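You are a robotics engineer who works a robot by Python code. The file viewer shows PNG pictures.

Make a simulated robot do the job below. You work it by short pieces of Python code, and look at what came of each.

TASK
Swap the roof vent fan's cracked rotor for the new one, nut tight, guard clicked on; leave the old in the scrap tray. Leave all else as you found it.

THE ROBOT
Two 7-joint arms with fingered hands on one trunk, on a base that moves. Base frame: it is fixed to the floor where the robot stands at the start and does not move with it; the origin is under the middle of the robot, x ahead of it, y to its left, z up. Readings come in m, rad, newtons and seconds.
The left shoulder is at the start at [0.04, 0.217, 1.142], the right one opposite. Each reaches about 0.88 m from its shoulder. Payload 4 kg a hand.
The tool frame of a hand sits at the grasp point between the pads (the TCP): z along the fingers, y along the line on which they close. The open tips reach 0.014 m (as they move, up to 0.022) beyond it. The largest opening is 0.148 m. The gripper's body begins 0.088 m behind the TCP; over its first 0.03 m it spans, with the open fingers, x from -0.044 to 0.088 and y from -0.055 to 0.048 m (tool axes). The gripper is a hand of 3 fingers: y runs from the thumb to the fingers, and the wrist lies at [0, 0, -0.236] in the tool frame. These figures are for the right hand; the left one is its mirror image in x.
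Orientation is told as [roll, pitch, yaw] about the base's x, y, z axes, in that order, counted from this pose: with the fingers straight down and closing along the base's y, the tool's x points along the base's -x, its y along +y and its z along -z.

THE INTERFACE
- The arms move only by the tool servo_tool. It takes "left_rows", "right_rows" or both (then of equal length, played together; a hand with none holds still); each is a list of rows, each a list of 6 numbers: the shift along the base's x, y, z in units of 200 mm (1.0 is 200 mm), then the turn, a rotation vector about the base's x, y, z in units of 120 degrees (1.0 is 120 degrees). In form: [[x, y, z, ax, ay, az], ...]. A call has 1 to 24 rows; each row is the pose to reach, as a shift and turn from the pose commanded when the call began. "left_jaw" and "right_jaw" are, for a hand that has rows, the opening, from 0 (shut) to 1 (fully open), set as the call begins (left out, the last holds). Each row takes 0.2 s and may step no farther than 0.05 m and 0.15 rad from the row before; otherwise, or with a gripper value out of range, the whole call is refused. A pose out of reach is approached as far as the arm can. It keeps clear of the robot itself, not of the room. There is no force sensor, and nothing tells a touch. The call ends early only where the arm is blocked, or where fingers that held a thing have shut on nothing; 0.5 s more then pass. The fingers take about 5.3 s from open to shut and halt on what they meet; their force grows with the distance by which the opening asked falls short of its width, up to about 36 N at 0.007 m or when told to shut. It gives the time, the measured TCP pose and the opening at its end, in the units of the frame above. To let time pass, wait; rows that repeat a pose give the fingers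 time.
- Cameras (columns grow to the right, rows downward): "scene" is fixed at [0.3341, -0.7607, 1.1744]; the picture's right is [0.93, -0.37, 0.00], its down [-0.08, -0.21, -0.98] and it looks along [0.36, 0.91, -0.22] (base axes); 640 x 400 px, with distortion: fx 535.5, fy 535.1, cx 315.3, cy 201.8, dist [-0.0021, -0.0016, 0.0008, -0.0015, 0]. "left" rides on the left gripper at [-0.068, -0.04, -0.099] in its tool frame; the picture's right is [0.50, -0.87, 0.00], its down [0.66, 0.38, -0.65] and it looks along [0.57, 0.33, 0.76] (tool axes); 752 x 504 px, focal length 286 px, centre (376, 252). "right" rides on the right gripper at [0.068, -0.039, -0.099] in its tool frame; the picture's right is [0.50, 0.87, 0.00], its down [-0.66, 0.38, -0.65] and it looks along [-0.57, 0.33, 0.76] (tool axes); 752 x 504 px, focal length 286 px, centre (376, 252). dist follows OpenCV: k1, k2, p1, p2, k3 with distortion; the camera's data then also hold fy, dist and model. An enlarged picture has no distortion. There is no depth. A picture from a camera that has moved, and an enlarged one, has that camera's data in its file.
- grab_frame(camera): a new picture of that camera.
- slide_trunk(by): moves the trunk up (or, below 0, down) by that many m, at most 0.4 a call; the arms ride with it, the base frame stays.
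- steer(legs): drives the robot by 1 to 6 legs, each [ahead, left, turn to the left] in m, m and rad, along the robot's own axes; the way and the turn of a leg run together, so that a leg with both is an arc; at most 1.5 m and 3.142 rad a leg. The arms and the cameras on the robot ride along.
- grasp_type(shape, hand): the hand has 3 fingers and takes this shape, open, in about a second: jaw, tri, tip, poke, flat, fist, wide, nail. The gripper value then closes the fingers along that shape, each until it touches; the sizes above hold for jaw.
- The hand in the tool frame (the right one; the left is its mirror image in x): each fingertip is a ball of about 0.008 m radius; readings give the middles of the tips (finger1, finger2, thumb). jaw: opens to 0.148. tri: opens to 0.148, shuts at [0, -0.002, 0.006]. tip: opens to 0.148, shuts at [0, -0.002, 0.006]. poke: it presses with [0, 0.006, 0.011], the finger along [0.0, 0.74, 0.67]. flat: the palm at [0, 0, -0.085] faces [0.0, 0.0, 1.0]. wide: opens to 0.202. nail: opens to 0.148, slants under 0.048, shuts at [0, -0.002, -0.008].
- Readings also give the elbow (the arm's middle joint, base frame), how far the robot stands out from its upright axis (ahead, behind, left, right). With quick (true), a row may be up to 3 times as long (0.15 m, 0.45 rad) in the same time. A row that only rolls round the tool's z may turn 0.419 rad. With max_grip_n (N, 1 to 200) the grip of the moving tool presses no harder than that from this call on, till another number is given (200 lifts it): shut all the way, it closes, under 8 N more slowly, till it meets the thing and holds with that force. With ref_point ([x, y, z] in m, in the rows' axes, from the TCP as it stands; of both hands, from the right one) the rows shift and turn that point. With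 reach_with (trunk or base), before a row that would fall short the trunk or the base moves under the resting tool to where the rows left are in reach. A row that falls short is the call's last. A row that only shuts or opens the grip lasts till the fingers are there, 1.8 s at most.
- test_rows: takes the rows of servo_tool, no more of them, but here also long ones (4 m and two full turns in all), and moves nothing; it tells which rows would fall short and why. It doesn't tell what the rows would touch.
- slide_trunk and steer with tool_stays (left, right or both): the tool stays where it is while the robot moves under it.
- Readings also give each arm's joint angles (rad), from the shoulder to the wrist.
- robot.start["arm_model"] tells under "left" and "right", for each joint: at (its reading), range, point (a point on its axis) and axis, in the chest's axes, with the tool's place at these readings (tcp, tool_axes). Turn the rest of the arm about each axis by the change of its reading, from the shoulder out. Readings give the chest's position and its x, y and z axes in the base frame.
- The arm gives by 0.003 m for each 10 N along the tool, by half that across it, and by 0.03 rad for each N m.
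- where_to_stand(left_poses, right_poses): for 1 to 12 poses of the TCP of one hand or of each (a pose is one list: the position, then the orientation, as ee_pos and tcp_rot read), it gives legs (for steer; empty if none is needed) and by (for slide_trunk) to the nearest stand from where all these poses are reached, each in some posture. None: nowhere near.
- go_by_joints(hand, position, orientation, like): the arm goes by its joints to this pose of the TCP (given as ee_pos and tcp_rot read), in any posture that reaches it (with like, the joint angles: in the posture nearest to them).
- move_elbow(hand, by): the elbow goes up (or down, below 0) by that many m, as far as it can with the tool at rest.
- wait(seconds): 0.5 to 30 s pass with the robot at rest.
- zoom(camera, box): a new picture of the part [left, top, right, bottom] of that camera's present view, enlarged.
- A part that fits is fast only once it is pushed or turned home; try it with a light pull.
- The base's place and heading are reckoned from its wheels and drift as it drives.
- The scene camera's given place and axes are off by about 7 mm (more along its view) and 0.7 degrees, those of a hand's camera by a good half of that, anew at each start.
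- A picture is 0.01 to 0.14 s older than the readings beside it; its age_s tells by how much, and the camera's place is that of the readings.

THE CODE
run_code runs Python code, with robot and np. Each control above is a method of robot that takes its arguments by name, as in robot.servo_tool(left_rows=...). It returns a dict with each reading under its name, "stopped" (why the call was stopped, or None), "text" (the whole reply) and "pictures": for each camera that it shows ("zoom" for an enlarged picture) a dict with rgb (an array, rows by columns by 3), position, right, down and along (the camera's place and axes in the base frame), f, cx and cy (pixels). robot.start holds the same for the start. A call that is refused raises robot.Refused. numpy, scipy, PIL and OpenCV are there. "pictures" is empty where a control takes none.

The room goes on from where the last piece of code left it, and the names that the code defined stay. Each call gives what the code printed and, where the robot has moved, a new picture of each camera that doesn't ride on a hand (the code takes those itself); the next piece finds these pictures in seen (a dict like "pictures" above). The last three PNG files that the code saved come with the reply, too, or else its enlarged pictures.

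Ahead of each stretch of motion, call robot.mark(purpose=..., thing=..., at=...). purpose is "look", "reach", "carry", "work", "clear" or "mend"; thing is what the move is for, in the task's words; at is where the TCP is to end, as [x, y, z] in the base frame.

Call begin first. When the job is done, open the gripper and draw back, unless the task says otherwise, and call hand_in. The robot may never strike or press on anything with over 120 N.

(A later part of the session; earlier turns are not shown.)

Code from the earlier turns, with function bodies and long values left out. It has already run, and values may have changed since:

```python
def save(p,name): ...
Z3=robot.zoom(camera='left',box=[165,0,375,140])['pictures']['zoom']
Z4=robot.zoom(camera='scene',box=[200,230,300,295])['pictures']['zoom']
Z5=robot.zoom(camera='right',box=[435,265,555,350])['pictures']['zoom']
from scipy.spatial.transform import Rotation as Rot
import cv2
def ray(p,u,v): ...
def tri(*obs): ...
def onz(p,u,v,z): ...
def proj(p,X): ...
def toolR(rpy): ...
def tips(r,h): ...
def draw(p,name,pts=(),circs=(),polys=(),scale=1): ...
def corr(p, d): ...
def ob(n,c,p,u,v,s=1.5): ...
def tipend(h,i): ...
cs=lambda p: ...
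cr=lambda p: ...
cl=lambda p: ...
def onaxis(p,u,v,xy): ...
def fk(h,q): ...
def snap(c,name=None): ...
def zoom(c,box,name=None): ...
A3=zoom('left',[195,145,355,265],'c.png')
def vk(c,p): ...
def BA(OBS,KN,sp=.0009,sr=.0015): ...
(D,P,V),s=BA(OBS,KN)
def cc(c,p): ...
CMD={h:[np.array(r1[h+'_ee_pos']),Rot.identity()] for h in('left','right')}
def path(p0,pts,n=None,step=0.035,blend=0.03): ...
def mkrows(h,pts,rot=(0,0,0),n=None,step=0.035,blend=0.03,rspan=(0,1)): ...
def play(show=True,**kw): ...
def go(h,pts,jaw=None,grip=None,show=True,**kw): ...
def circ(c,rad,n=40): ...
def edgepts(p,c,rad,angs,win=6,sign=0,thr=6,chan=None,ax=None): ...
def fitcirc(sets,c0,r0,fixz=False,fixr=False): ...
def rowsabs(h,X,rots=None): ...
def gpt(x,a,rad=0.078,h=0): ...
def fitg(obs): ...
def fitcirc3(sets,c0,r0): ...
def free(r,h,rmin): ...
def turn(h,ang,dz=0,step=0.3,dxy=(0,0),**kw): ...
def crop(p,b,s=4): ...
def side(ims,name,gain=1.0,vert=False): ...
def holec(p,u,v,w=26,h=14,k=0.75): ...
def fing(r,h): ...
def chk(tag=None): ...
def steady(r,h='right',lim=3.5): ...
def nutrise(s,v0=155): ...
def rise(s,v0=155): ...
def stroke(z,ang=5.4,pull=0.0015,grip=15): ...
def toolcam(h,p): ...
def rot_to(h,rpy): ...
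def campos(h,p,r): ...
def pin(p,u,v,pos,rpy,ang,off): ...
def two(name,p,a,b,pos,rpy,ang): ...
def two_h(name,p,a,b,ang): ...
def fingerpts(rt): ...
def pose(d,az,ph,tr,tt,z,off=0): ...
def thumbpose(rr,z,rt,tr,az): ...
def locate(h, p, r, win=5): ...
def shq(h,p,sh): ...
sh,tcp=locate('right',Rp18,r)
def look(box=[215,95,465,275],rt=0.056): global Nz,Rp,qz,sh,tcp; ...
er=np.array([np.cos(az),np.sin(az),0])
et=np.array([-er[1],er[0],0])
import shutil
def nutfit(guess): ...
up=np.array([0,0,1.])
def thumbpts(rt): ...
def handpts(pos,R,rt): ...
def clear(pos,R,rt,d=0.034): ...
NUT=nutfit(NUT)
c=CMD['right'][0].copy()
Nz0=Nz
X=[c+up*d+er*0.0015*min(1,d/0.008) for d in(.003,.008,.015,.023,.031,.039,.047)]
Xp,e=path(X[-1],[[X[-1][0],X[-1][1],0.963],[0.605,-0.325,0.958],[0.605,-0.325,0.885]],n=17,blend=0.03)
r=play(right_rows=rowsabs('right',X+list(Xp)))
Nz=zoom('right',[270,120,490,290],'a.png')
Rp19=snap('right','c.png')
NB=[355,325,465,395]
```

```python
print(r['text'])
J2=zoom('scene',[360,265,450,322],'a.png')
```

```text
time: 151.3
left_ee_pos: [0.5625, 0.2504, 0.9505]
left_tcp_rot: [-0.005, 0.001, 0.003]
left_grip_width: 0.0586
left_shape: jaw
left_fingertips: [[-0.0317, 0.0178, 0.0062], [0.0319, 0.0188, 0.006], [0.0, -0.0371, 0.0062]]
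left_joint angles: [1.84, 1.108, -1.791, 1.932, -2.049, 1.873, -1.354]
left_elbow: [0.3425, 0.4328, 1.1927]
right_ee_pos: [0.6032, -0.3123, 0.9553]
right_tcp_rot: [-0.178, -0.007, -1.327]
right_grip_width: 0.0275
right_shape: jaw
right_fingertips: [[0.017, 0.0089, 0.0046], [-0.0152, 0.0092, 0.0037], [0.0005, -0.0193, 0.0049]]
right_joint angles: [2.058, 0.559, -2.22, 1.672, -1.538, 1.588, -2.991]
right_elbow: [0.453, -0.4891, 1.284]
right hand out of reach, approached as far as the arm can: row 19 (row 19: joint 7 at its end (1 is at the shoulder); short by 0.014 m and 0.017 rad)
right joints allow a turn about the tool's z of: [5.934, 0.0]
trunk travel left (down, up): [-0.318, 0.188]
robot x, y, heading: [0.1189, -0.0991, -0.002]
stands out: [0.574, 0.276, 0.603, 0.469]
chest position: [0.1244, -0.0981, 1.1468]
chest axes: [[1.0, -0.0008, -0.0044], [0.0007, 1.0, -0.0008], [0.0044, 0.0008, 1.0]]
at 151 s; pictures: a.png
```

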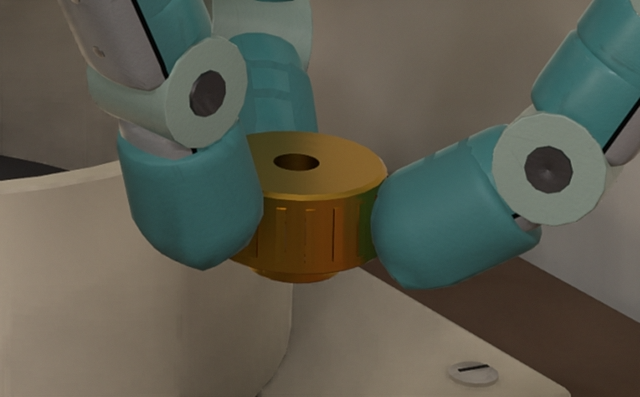

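```python
print(robot.test_rows(right_rows=[[0,0,0,0,0,-0.001]])['text'],tips(r,'right'))
q=cc('left',A3);HUB=P['hub'].copy()
for a,bb in [((190,22),(97,135)),((410,21),(560,90)),((655,278),(637,366)),((503,474),(395,462)),((212,406),(134,283))]:
    m=(onz(q,*a,0.868)+onz(q,*bb,0.868))[:2]/2-HUB[:2];print(np.degrees(np.arctan2(m[1],m[0]))%72,np.degrees(np.arctan2(m[1],m[0])),np.linalg.norm(m))
for n,o in [('b1 a',[(cc('left',Z3),697,100),(q,655,278),(cc('right',Z5),424,99),(cs(Z4),139,277)]),('b1 b',[(cc('left',Z3),665,292),(q,637,366),(cc('right',Z5),298,148),(cs(Z4),272,257)]),
            ('b2 a',[(cc('left',Z3),506,456),(q,503,474),(cc('right',Z5),606,205),(cs(Z4),63,186)]),('b2 b',[(cc('left',Z3),372,453),(q,390,458),(cc('right',Z5),589,165),(cs(Z4),88,178)])]:
    X,e=tri(*o);print(n,X,e,np.degrees(np.arctan2(*(X-HUB)[1::-1])))
```

```text
every row is in reach
right fingertips at the last pose, as now bent (base frame): [[0.607, -0.294, 0.948], [0.615, -0.326, 0.949], [0.585, -0.317, 0.953]] [[ 0.6068 -0.2939  0.9491]
 [ 0.615  -0.3251  0.9501]
 [ 0.5838 -0.3166  0.9539]]
9.307563016919566 9.307563016919566 0.06643861204067697
9.485732023485049 -62.51426797651495 0.06766725756458569
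11.156291307721233 -132.84370869227877 0.06772385638707555
10.472029076519846 154.47202907651985 0.0659230468211354
8.739125985411789 80.73912598541179 0.06370396185989569
b1 a [0.4941 0.0132 0.8635] [0.0184, 0.0117, 0.0172, 0.0125] -134.64089755491526
b1 b [0.5016 0.0137 0.8755] [0.0195, 0.0094, 0.0139, 0.015] -130.2803340052722
b2 a [0.4769 0.0781 0.876 ] [0.0014, 0.0035, 0.0082, 0.0044] 167.66205955573082
b2 b [0.4893 0.1117 0.8558] [0.0018, 0.0018, 0.0075, 0.0052] 138.42082268338655
at 151 s; pictures: scene
```

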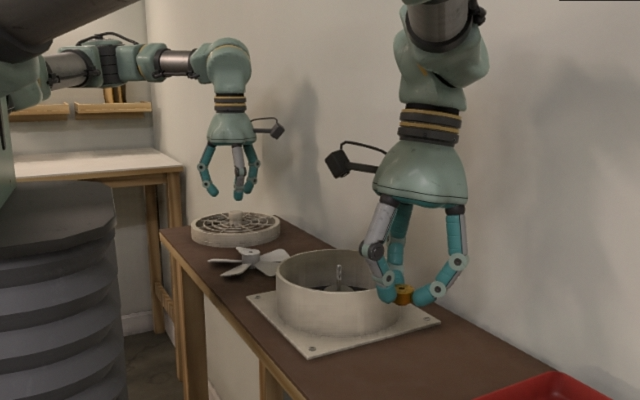

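```python
CMD['right']=[np.array([0.6035,-0.3128,0.9545]),Rot.from_euler('xyz',r['right_tcp_rot'])]
robot.mark(purpose='reach',thing='new rotor',at=[0.5437,0.0634,0.884])
lr=mkrows('left',[[0.5437,0.0634,0.948],[0.5437,0.0634,0.908]],rot=(0,0,0.14),n=12,blend=0.035)
rr=mkrows('right',[[0.615,-0.37,0.955]],rot=(0,0,-0.45),n=12,rspan=(0,0.7))
print(robot.test_rows(left_rows=lr,right_rows=rr)['text'])
r=play(left_rows=lr,right_rows=rr,left_jaw=0.05/0.148);print(fing(r,'left'),fing(r,'right'))
Lp20=snap('left','a.png');r20=r;O1=zoom('left',[277,130,467,330],'b.png');O1s=zoom('scene',[200,220,300,290],'c.png')
print(campos('left',Lp20,r));Nz=zoom('right',[270,120,490,290]);print(holec(Nz,382,328,40,40))
```

```text
every row is in reach
left fingertips at the last pose, as now bent (base frame): [[0.572, 0.086, 0.903], [0.509, 0.078, 0.903], [0.548, 0.027, 0.903]]
right fingertips at the last pose, as now bent (base frame): [[0.626, -0.355, 0.948], [0.62, -0.387, 0.95], [0.596, -0.366, 0.953]]
left t 154.4 cmd [0.5437 0.0634 0.908 ] err mm [-1.  -0.1  1.1] rot [-0.004, 0.002, 0.137] rerr [-0.004  0.001 -0.003] w 0.0486 
   q [1.644, 0.705, -1.663, 2.093, -2.115, 1.812, -0.614] tips [[-0.0294, 0.0158, 0.0065], [0.0282, 0.016, 0.0058], [0.0, -0.0332, 0.0051]] chest [0.1263, -0.1002, 1.1462]
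right t 154.4 cmd [ 0.615 -0.37   0.955] err mm [ 0.4 -1.2 -0.3] rot [-0.18, -0.004, -1.772] rerr [0.003 0.001 0.005] w 0.0275 
   q [2.035, 0.703, -2.197, 1.59, -1.569, 1.653, -2.751] tips [[0.017, 0.0089, 0.0046], [-0.0152, 0.0092, 0.0037], [0.0005, -0.0193, 0.0049]] chest [0.1263, -0.1002, 1.1462]
[[33.4, -1.0, 6.5], [32.4, 0.2, 5.8], [33.2, -0.0, 5.1]] [[19.2, -0.8, 4.6], [17.8, -0.4, 3.7], [19.3, 0.5, 4.9]]
[0.5452 0.0647 0.9097]
[387.6494 333.826   37.37    44.2652]
at 154 s; pictures: scene, a.png, b.png, c.png
```

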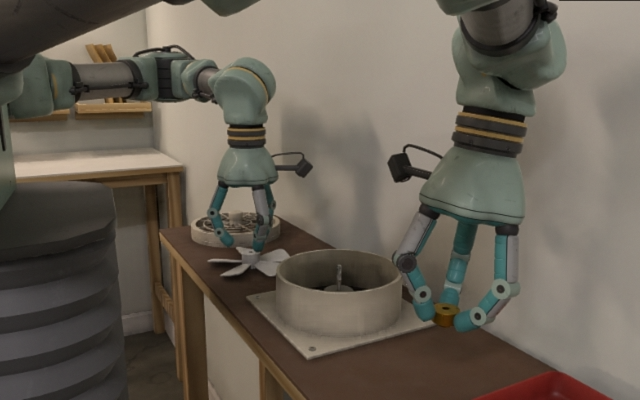

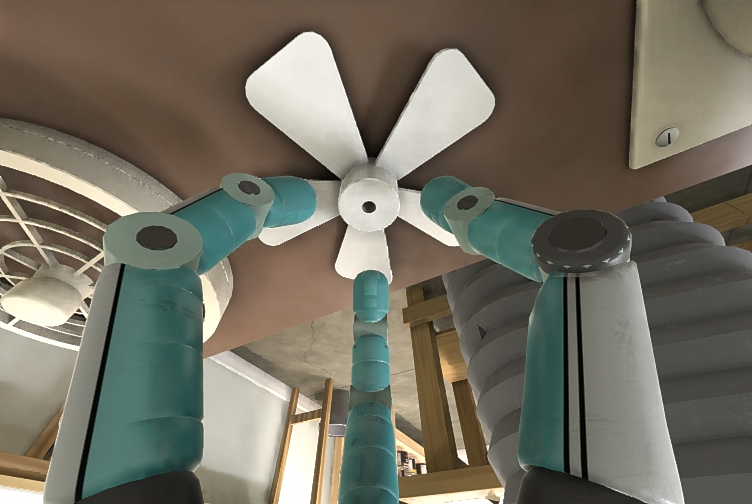

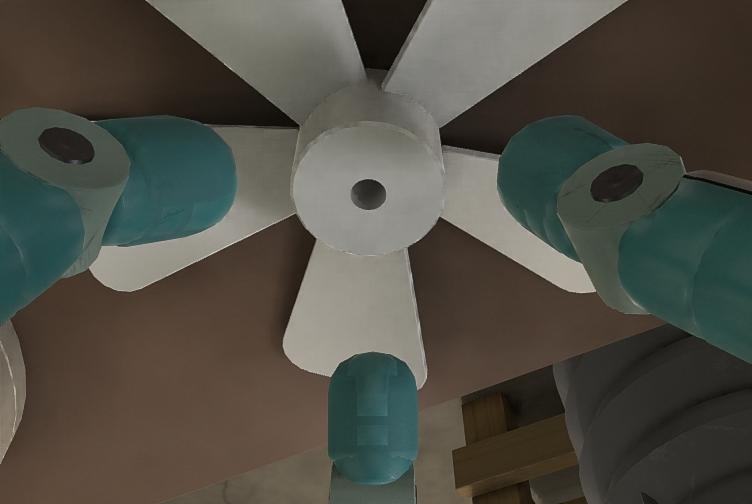

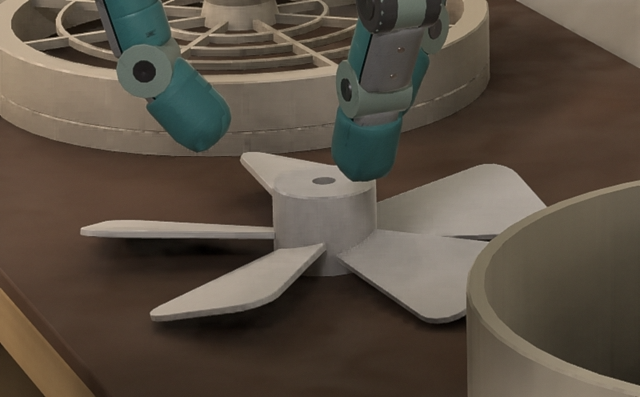

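```python
tq=toolcam('left',O1);an2=np.linspace(0,2*np.pi,90)
def toolcirc(tq,uv,z,rad):
    c0=onz(tq,*uv,z);E=edgepts(tq,c0,rad,an2,win=4,sign=0,thr=2);return fitcirc([(tq,E)],c0,rad,fixr=True)
print([(z,onz(tq,368,194.5,z),np.linalg.norm(onz(tq,291,185,z)-onz(tq,445,185,z)).round(4)) for z in(.025,.027,.029)])
print(tri((corr(O1,D['left']),368,194.5),(cs(O1s),324,180.5)))
off=toolR(r['left_tcp_rot'])@onz(tq,368,194.5,0.0268);print(off)
if np.abs(off[:2]).max()<0.003:
    tg=CMD['left'][0]+np.r_[off[:2],0]
    r=go('left',[[tg[0],tg[1],0.8865]],n=6);print(fing(r,'left'))
    O2=zoom('left',[277,130,467,330],'a.png')
    if free(r,'left',0.029):
        r=play(left_rows=rowsabs('left',[[tg[0],tg[1],0.8865-0.003*k] for k in (0,0.2,0.5,0.8,1,1,1)]),left_jaw=0.021/0.148,max_grip_n=8);print(fing(r,'left'))
    O3=zoom('left',[277,130,467,330],'b.png');O3s=zoom('scene',[200,220,300,290],'c.png');Lp21=snap('left');r21=r
```

```text
[(0.025, array([-0.0001, -0.0016,  0.025 ]), np.float64(0.0288)), (0.027, array([ 0.0009, -0.0009,  0.027 ]), np.float64(0.0293)), (0.029, array([ 0.002 , -0.0002,  0.029 ]), np.float64(0.0298))]
(array([0.5439, 0.0639, 0.8821]), [0.0002, 0.0002])
[-0.0007 -0.0012 -0.0268]
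left t 156.2 cmd [0.543  0.0622 0.8865] err mm [ 0.7 -0.2  1.3] rot [-0.004, 0.002, 0.137] rerr [-0.004  0.001 -0.003] w 0.0486 
   q [1.6, 0.703, -1.682, 2.093, -2.152, 1.778, -0.595] tips [[-0.0294, 0.0158, 0.0065], [0.0282, 0.016, 0.0058], [0.0, -0.0332, 0.0051]] chest [0.1263, -0.1002, 1.1462]
[[33.4, -1.0, 6.5], [32.4, 0.2, 5.8], [33.2, -0.0, 5.1]]
left t 158.4 cmd [0.543  0.0622 0.8835] err mm [-0.4  0.6  2.3] rot [-0.004, 0.002, 0.137] rerr [-0.004  0.001 -0.003] w 0.0247 
   q [1.597, 0.703, -1.682, 2.091, -2.155, 1.777, -0.593] tips [[-0.0183, 0.0098, 0.005], [0.0177, 0.0102, 0.0056], [0.0003, -0.02, 0.0059]] chest [0.1259, -0.1003, 1.1462]
[[20.7, -0.7, 5.0], [20.4, 0.0, 5.6], [20.0, -0.3, 5.9]]
at 158 s; pictures: scene, a.png, b.png, c.png
```

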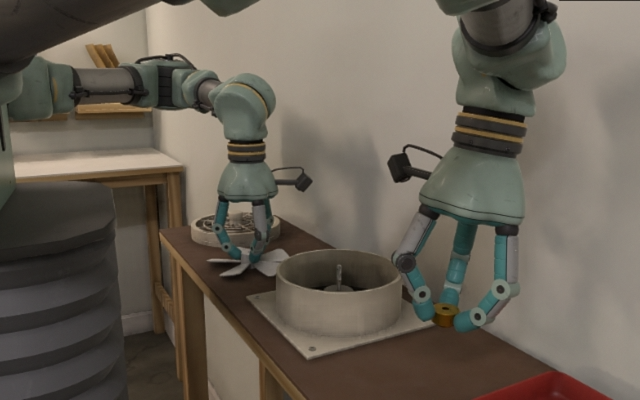

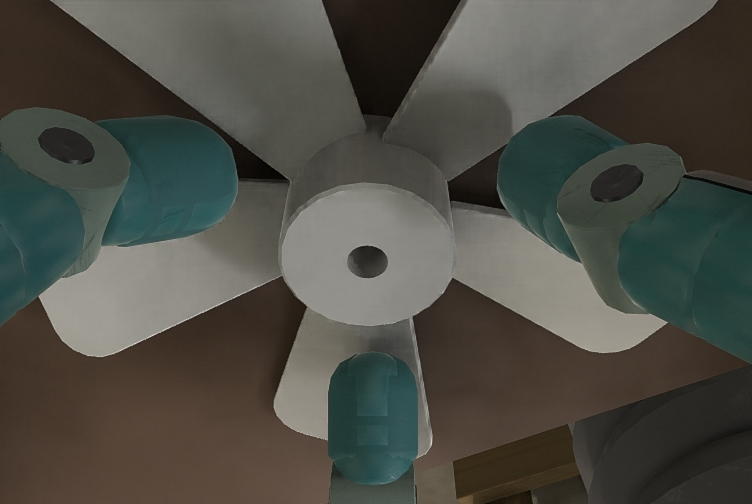

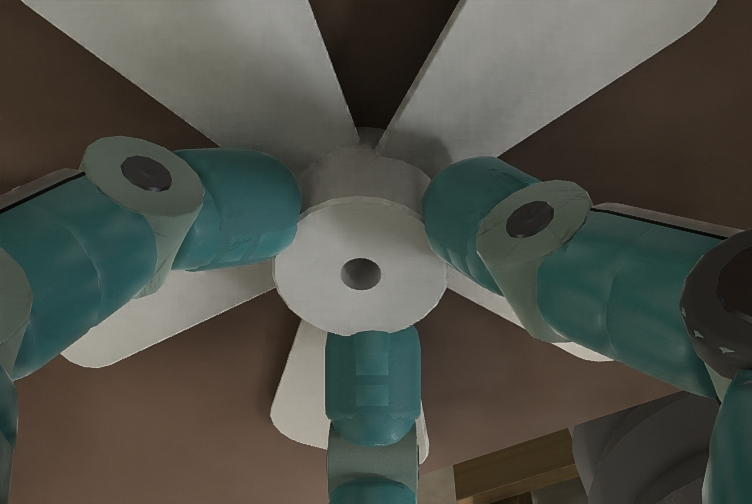

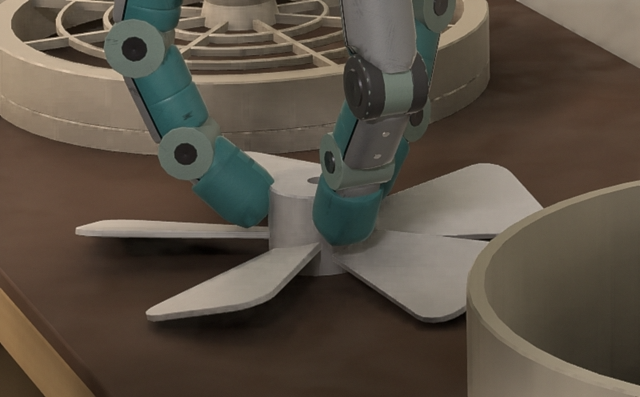

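```python
robot.mark(purpose='carry',thing='new rotor',at=[0.605,-0.1507,0.915])
c=CMD['left'][0].copy()
X=[c+up*d for d in(.003,.008,.016)]
Xp,e=path(X[-1],[[c[0],c[1],0.978],[0.605,-0.1515,0.978],[0.605,-0.1515,0.962]],n=17,blend=0.04)
rows=rowsabs('left',X+list(Xp));t=robot.test_rows(left_rows=rows)['text'];print(t)
if t.startswith('every'):
    r=play(left_rows=rows);print(fing(r,'left'))
Lp22=snap('left','a.png');r22=r;O4=zoom('left',[277,130,467,330],'b.png');O4s=zoom('scene',[275,205,405,290],'c.png')
sh,tcp=locate('left',Lp22,r)
```

```text
every row is in reach
left fingertips at the last pose, as now bent (base frame): [[0.622, -0.138, 0.958], [0.586, -0.144, 0.957], [0.607, -0.17, 0.957]]
left t 163.6 cmd [ 0.605  -0.1515  0.962 ] err mm [0.6 0.6 1.8] rot [-0.003, -0.003, 0.147] rerr [-0.003 -0.003  0.007] w 0.0244 
   q [1.735, 0.091, -1.627, 1.497, -2.005, 1.864, -0.616] tips [[-0.019, 0.0109, 0.0063], [0.0177, 0.0102, 0.0056], [0.0003, -0.02, 0.0059]] chest [0.1256, -0.1007, 1.1457]
[[21.9, -0.1, 6.3], [20.4, 0.0, 5.6], [20.0, -0.3, 5.9]]
   locate shift [-0.2  0.   0.1] res 0.11 124 tcp [ 0.6071 -0.1494  0.9643] - cmd [2.1 2.1 2.3]
at 164 s; pictures: scene, a.png, b.png, c.png
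```

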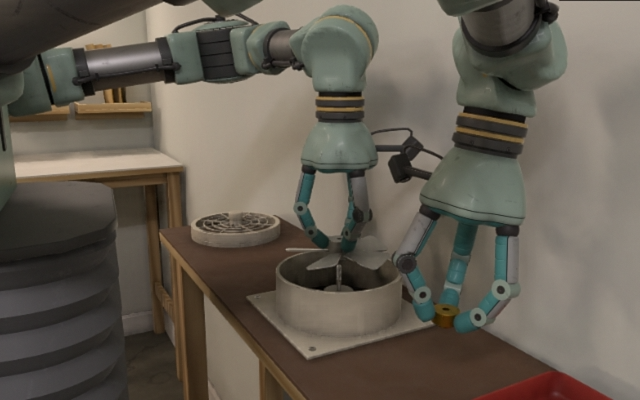

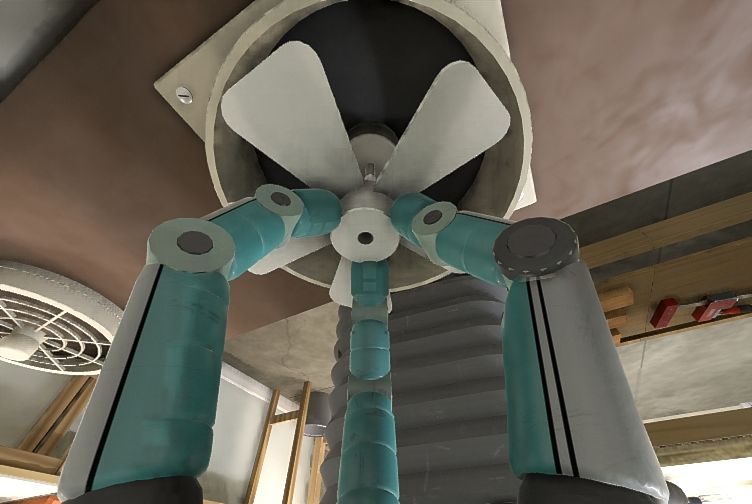

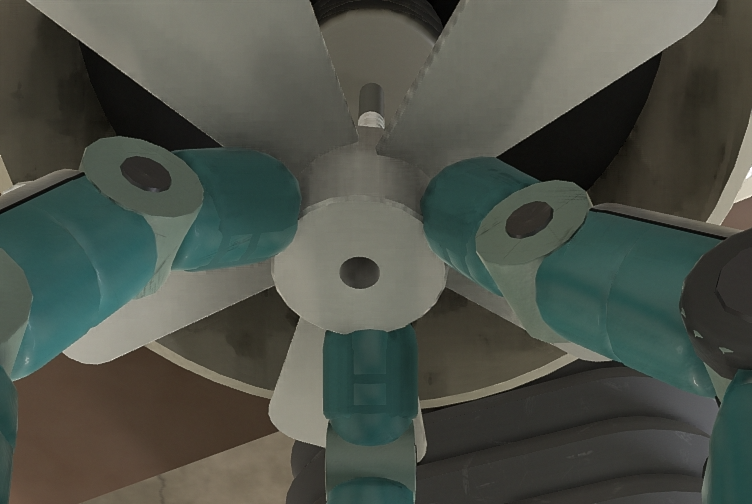

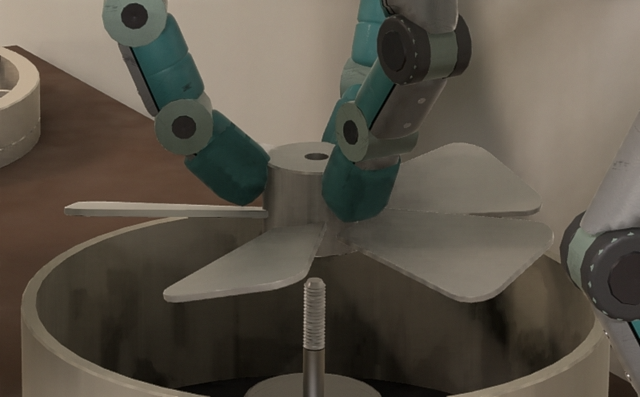

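```python
O5s=zoom('scene',[295,225,385,285]);crop(O5s,(200,30,440,330),3).save('a.png')
qL=shq('left',O4,sh);qS=cs(O4s)
hub=tri((qS,316,156.5),(qL,359.5,273));shf=tri((qS,314,347),(qL,371.3,121));print(hub,shf,(hub[0]-shf[0])*1e3)
draw(cs(O5s),'b.png',[hub[0]],polys=[circ(hub[0],.015),circ(hub[0]-up*0.0245,.015)],scale=2)
draw(qL,'c.png',[hub[0],shf[0]],polys=[circ(hub[0],.015),circ(hub[0]-up*0.0245,.015)],scale=2)
```

```text
(array([ 0.6056, -0.149 ,  0.9592]), [0.0004, 0.0004]) (array([ 0.6052, -0.1505,  0.9032]), [0.0001, 0.0001]) [ 0.3571  1.4761 55.9489]
at 164 s; pictures: a.png, b.png, c.png
```

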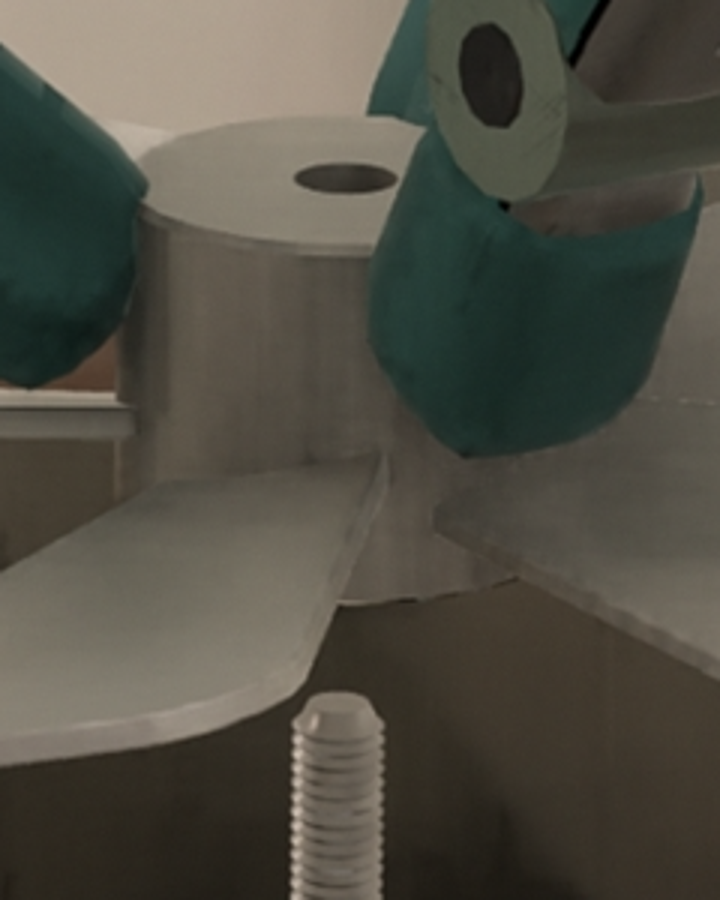

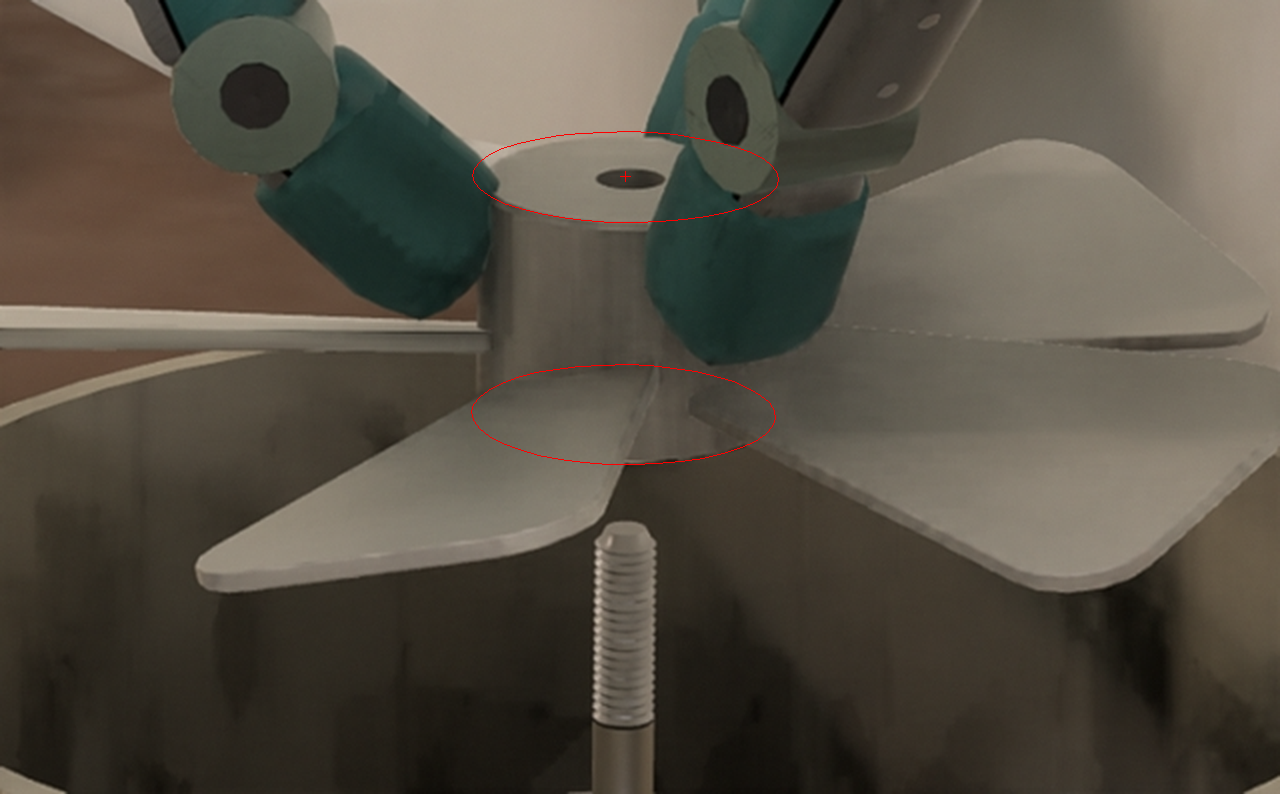

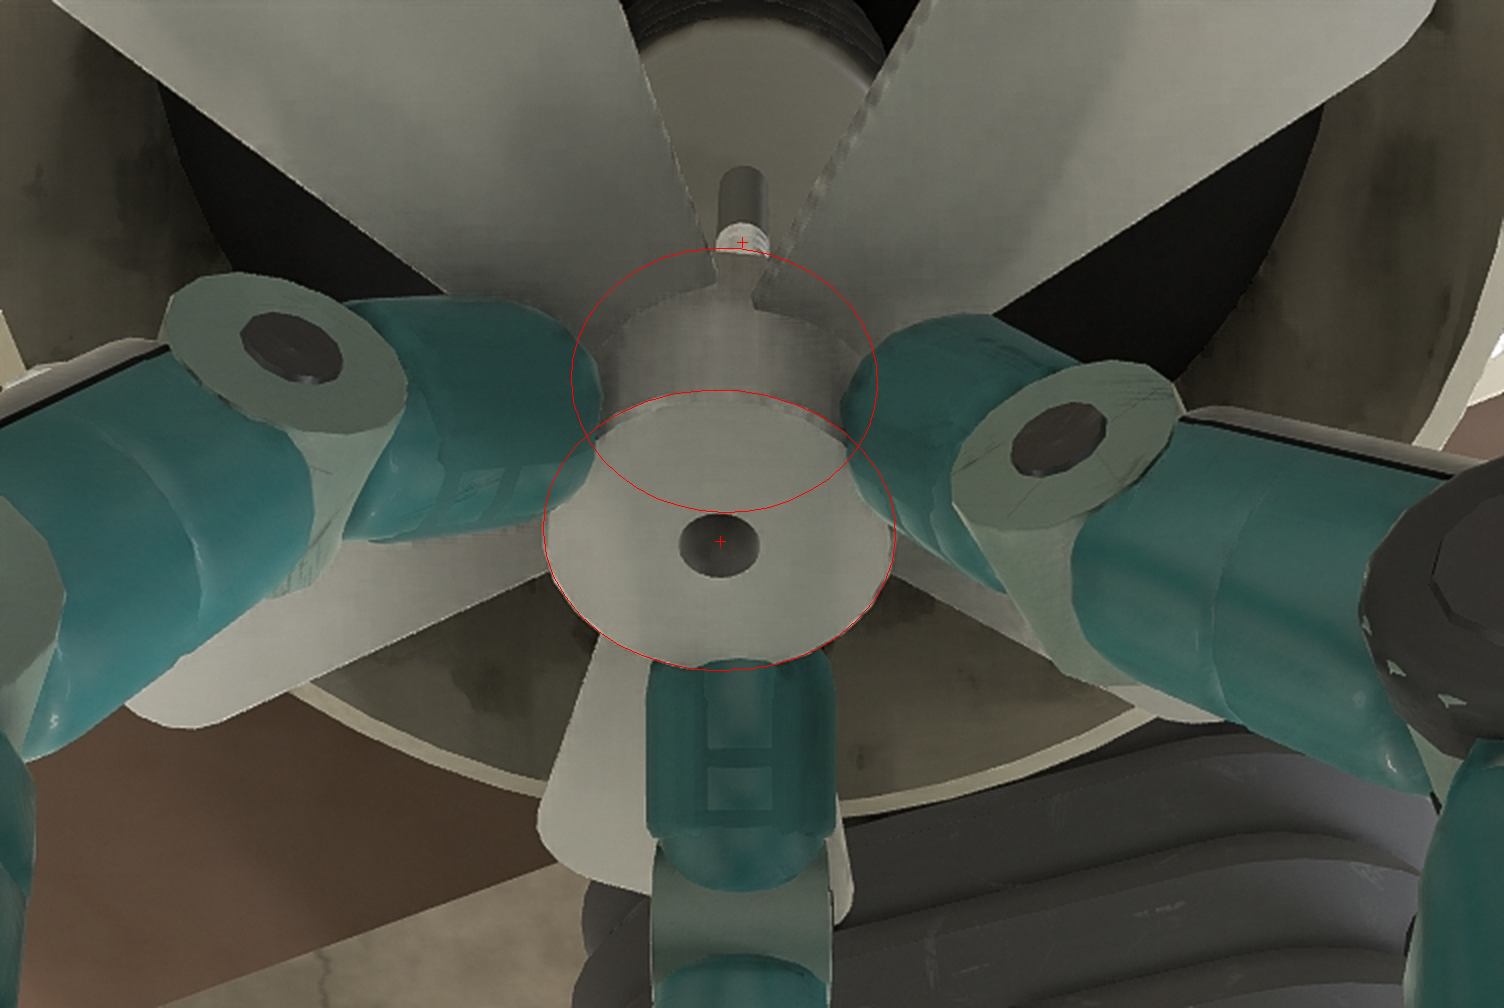

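```python
def darkc(p,u,v,w,h,k=0.8):
    g=np.asarray(p['rgb']).astype(np.float32)[v-h:v+h,u-w:u+w].mean(2)
    g=cv2.resize(g,None,fx=8,fy=8,interpolation=cv2.INTER_CUBIC);bg=np.median(np.r_[g[0],g[-1],g[:,0],g[:,-1]])
    m=(g<k*bg).astype('uint8');cs_,_=cv2.findContours(m,cv2.RETR_EXTERNAL,cv2.CHAIN_APPROX_NONE);c=max(cs_,key=cv2.contourArea)
    (x,y),(A,B),_=cv2.fitEllipse(cv2.convexHull(c));return np.array([u-w+(x+.5)/8,v-h+(y+.5)/8,A/8,B/8])
SHF=np.array([0.6052,-0.1505])
def lookL():
    global Lp,Oz,Os,sh,tcp,qL
    Lp=snap('left');sh,tcp=locate('left',Lp,r);Oz=zoom('left',[277,130,467,330]);Os=zoom('scene',[295,230,385,290]);qL=shq('left',Oz,sh)
    hc=darkc(Oz,360,273,34,30);zt_=tcp[2]-0.005;X=onz(qL,hc[0],hc[1],zt_);print('   hole',hc,'off mm',(X[:2]-SHF)*1e3,zt_)
    axl=[np.array([[*SHF,0.889],[*SHF,0.965]])]
    draw(qL,'a.png',polys=axl,scale=1.6);draw(cs(Os),'b.png',polys=axl+[circ(np.r_[SHF,zt_],.015)],scale=2)
r=go('left',[CMD['left'][0]+[-0.001,-0.0013,-0.009]],n=5);lookL()
```

```text
left t 164.9 cmd [ 0.604  -0.1528  0.953 ] err mm [-1.5  0.7  1.3] rot [-0.003, -0.003, 0.147] rerr [-0.003 -0.003  0.007] w 0.0244 
   q [1.719, 0.091, -1.63, 1.51, -2.014, 1.85, -0.597] tips [[-0.019, 0.0109, 0.0063], [0.0177, 0.0102, 0.0056], [0.0003, -0.02, 0.0059]] chest [0.1256, -0.1008, 1.1457]
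   locate shift [ 0.9 -0.1  0.7] res 0.07 127 tcp [ 0.6048 -0.1503  0.9551] - cmd [0.8 2.5 2.1]
   hole [359.7125 272.773   32.5753  40.7984] off mm [-2.3816  0.9125] 0.9500763101072328
at 165 s; pictures: scene, a.png, b.png
```

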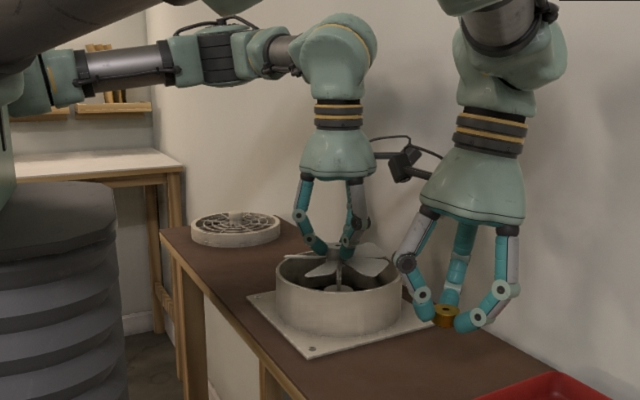

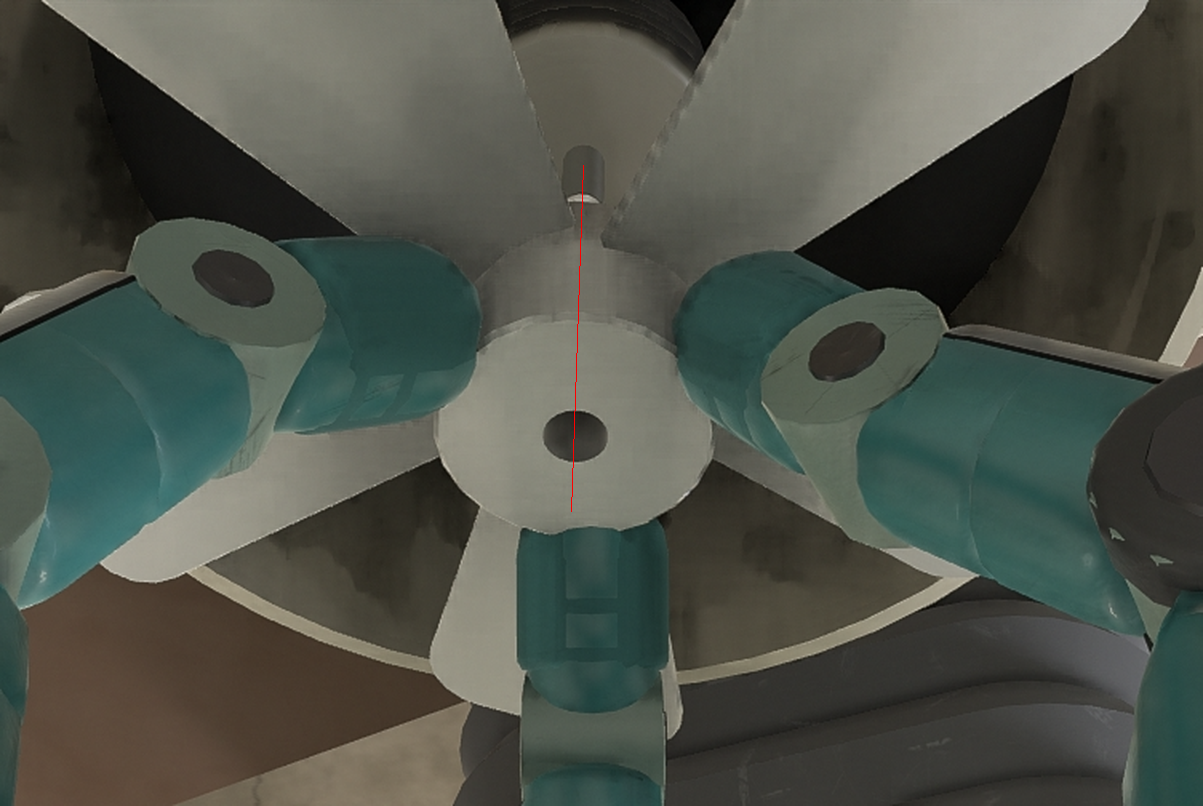

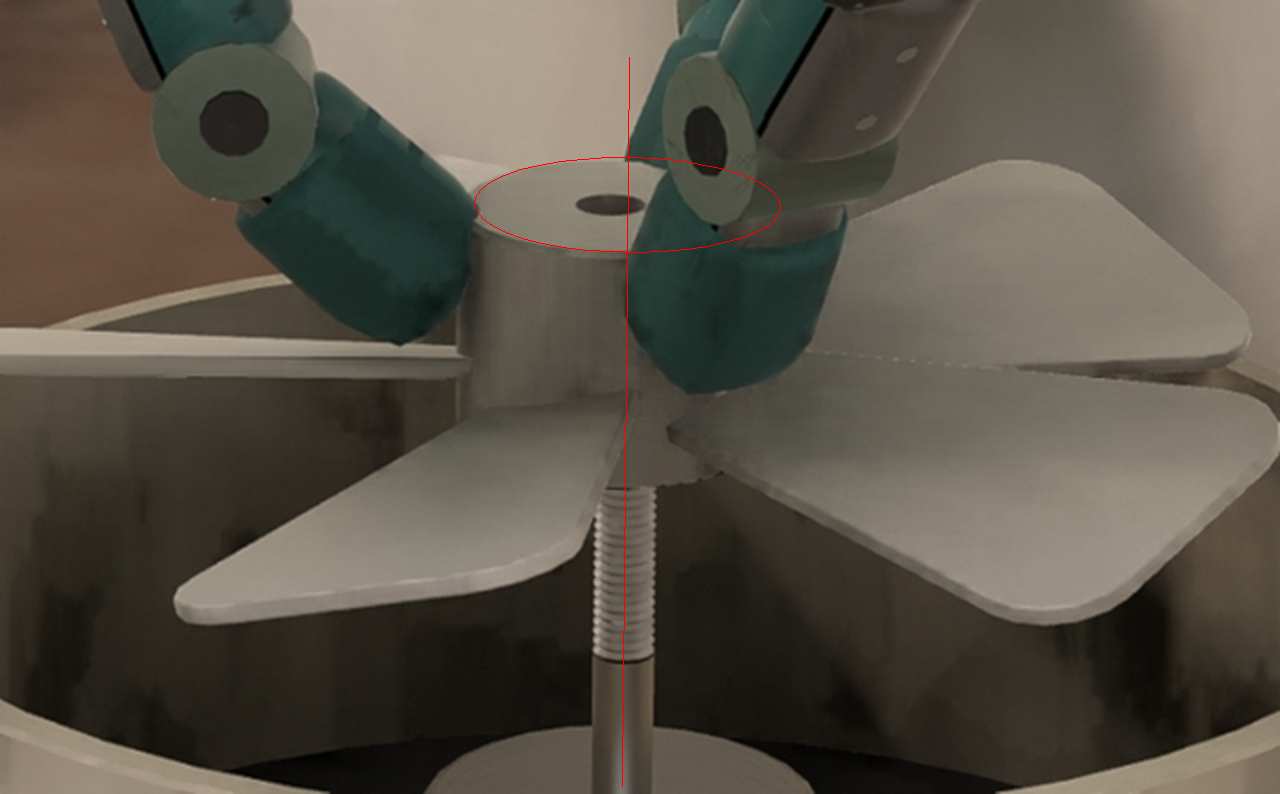

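```python
r=go('left',[CMD['left'][0]+[0.0016,-0.0006,-0.0007]],n=2);lookL()
```

```text
left t 165.7 cmd [ 0.6056 -0.1534  0.9523] err mm [-0.8  0.7  1.6] rot [-0.003, -0.003, 0.147] rerr [-0.003 -0.003  0.007] w 0.0244 
   q [1.717, 0.087, -1.634, 1.499, -2.014, 1.848, -0.604] tips [[-0.019, 0.0109, 0.0063], [0.0177, 0.0102, 0.0056], [0.0003, -0.02, 0.0059]] chest [0.1256, -0.1008, 1.1457]
   locate shift [1.1 0.1 1.4] res 0.06 130 tcp [ 0.6068 -0.1512  0.954 ] - cmd [1.2 2.2 1.7]
   hole [359.7322 272.8005  32.5883  40.7769] off mm [-0.5876  0.1571] 0.9490361331141011
at 166 s; pictures: scene, a.png, b.png
```

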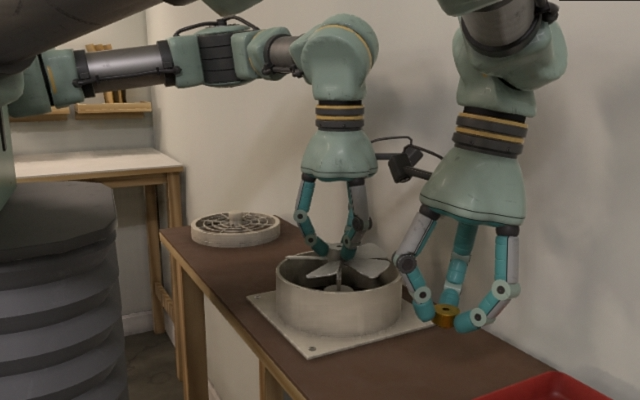

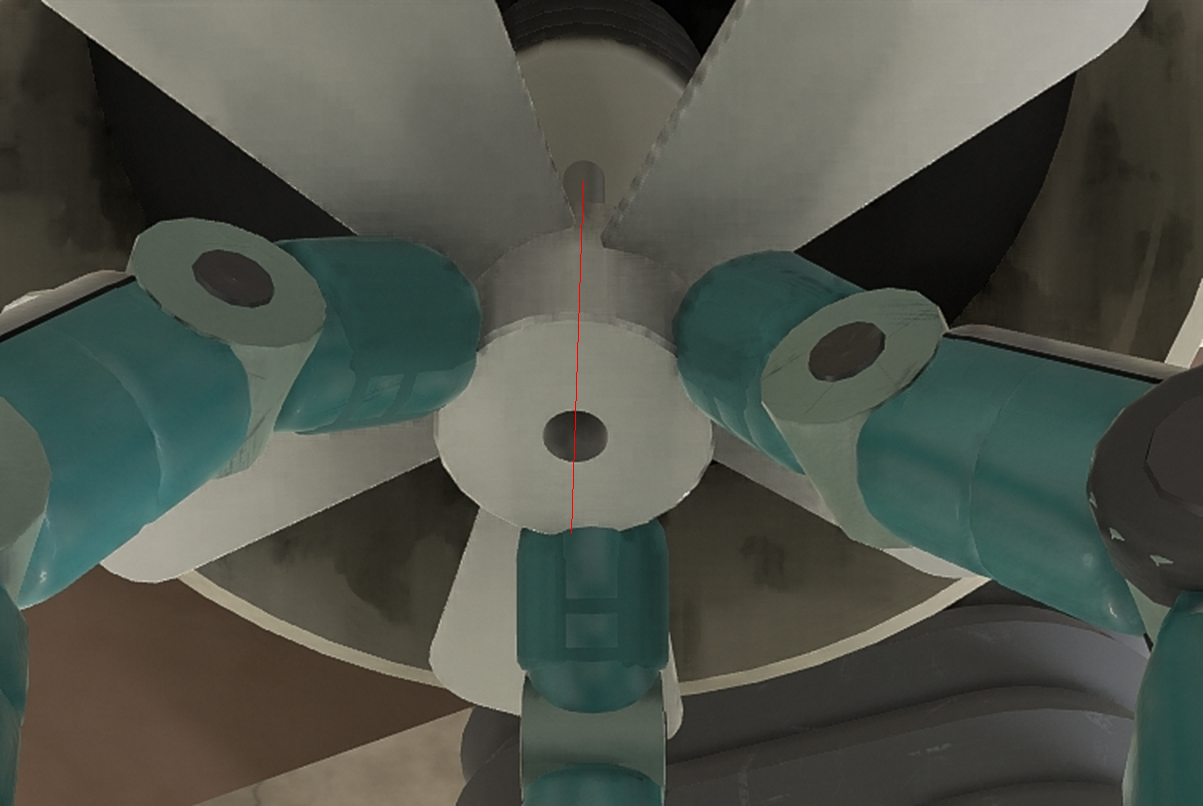

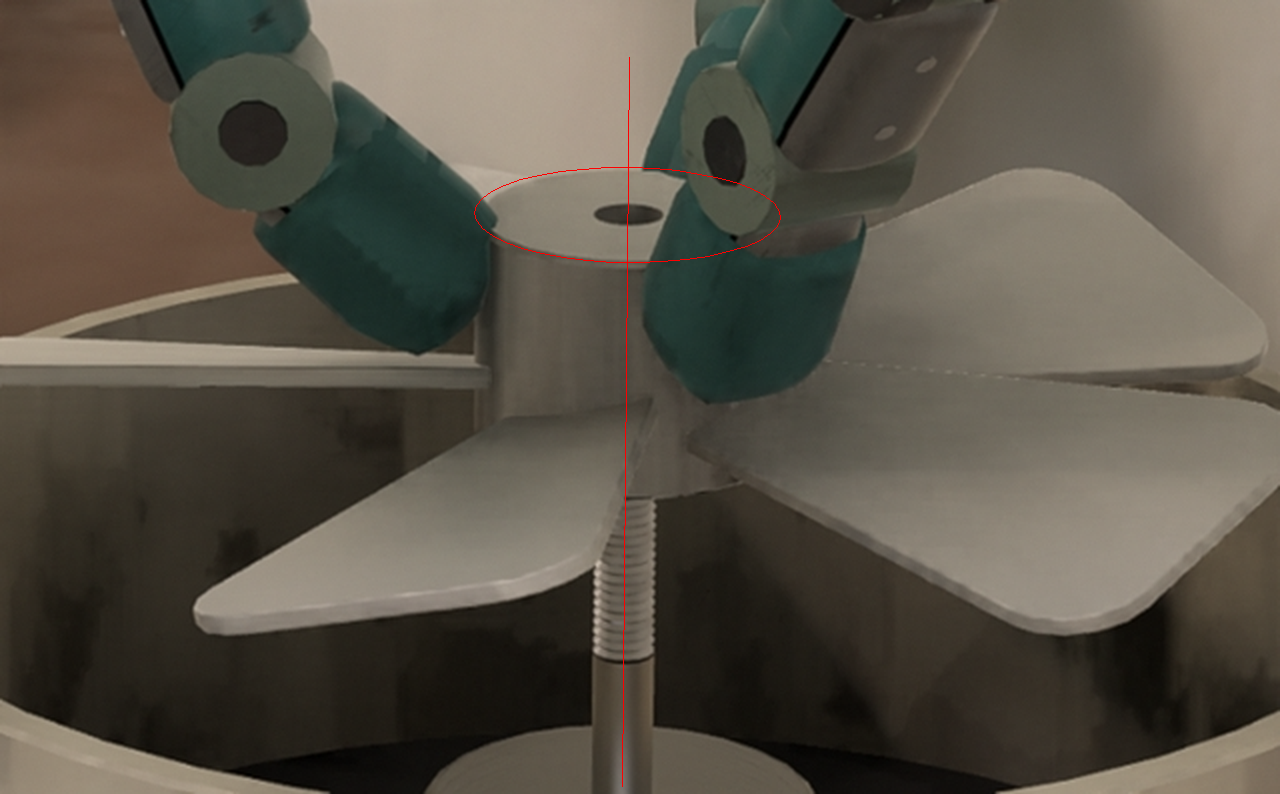

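```python
r=go('left',[CMD['left'][0]+[0,0,-0.007]],n=5);lookL()
hc=darkc(Oz,360,273,34,30);shutil.copy('b.png','c.png')
if abs(hc[0]-359.7)<5 and abs(hc[1]-272.8)<5 and tcp[2]-CMD['left'][0][2]<0.003:
    c=CMD['left'][0].copy()
    r=go('left',[[c[0],c[1],0.9135]],n=11);lookL();print(fing(r,'left'))
```

```text
left t 166.9 cmd [ 0.6056 -0.1534  0.9453] err mm [-2.4  1.3  1.1] rot [-0.003, -0.003, 0.147] rerr [-0.003 -0.003  0.007] w 0.0247 
   q [1.707, 0.087, -1.637, 1.504, -2.019, 1.84, -0.595] tips [[-0.0189, 0.0119, 0.0047], [0.0177, 0.0102, 0.0056], [0.0003, -0.02, 0.0059]] chest [0.1256, -0.1007, 1.1457]
   locate shift [ 0.2 -0.2  1.4] res 0.09 141 tcp [ 0.6066 -0.1506  0.9479] - cmd [1.  2.8 2.6]
   hole [360.4624 273.7162  32.413   40.6134] off mm [-0.8611  0.5182] 0.9428961520805249
left t 169.4 cmd [ 0.6056 -0.1534  0.9135] err mm [-0.8  0.2  2.4] rot [-0.005, -0.003, 0.147] rerr [-0.005 -0.004  0.007] w 0.025 
   q [1.641, 0.089, -1.642, 1.508, -2.075, 1.817, -0.578] tips [[-0.0189, 0.0119, 0.0047], [0.0177, 0.0102, 0.0056], [0.0003, -0.02, 0.0059]] chest [0.1255, -0.1008, 1.1455]
   locate shift [0.3 0.2 0.9] res 0.09 139 tcp [ 0.6072 -0.1511  0.9168] - cmd [1.6 2.3 3.3]
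   hole [379.2274 275.6544  13.3693  27.4739] off mm [-1.7746 -2.7252] 0.9118400599864495
[[22.3, 0.9, 4.7], [20.4, 0.0, 5.6], [20.0, -0.3, 5.9]]
at 169 s; pictures: scene, c.png, a.png, b.png
```

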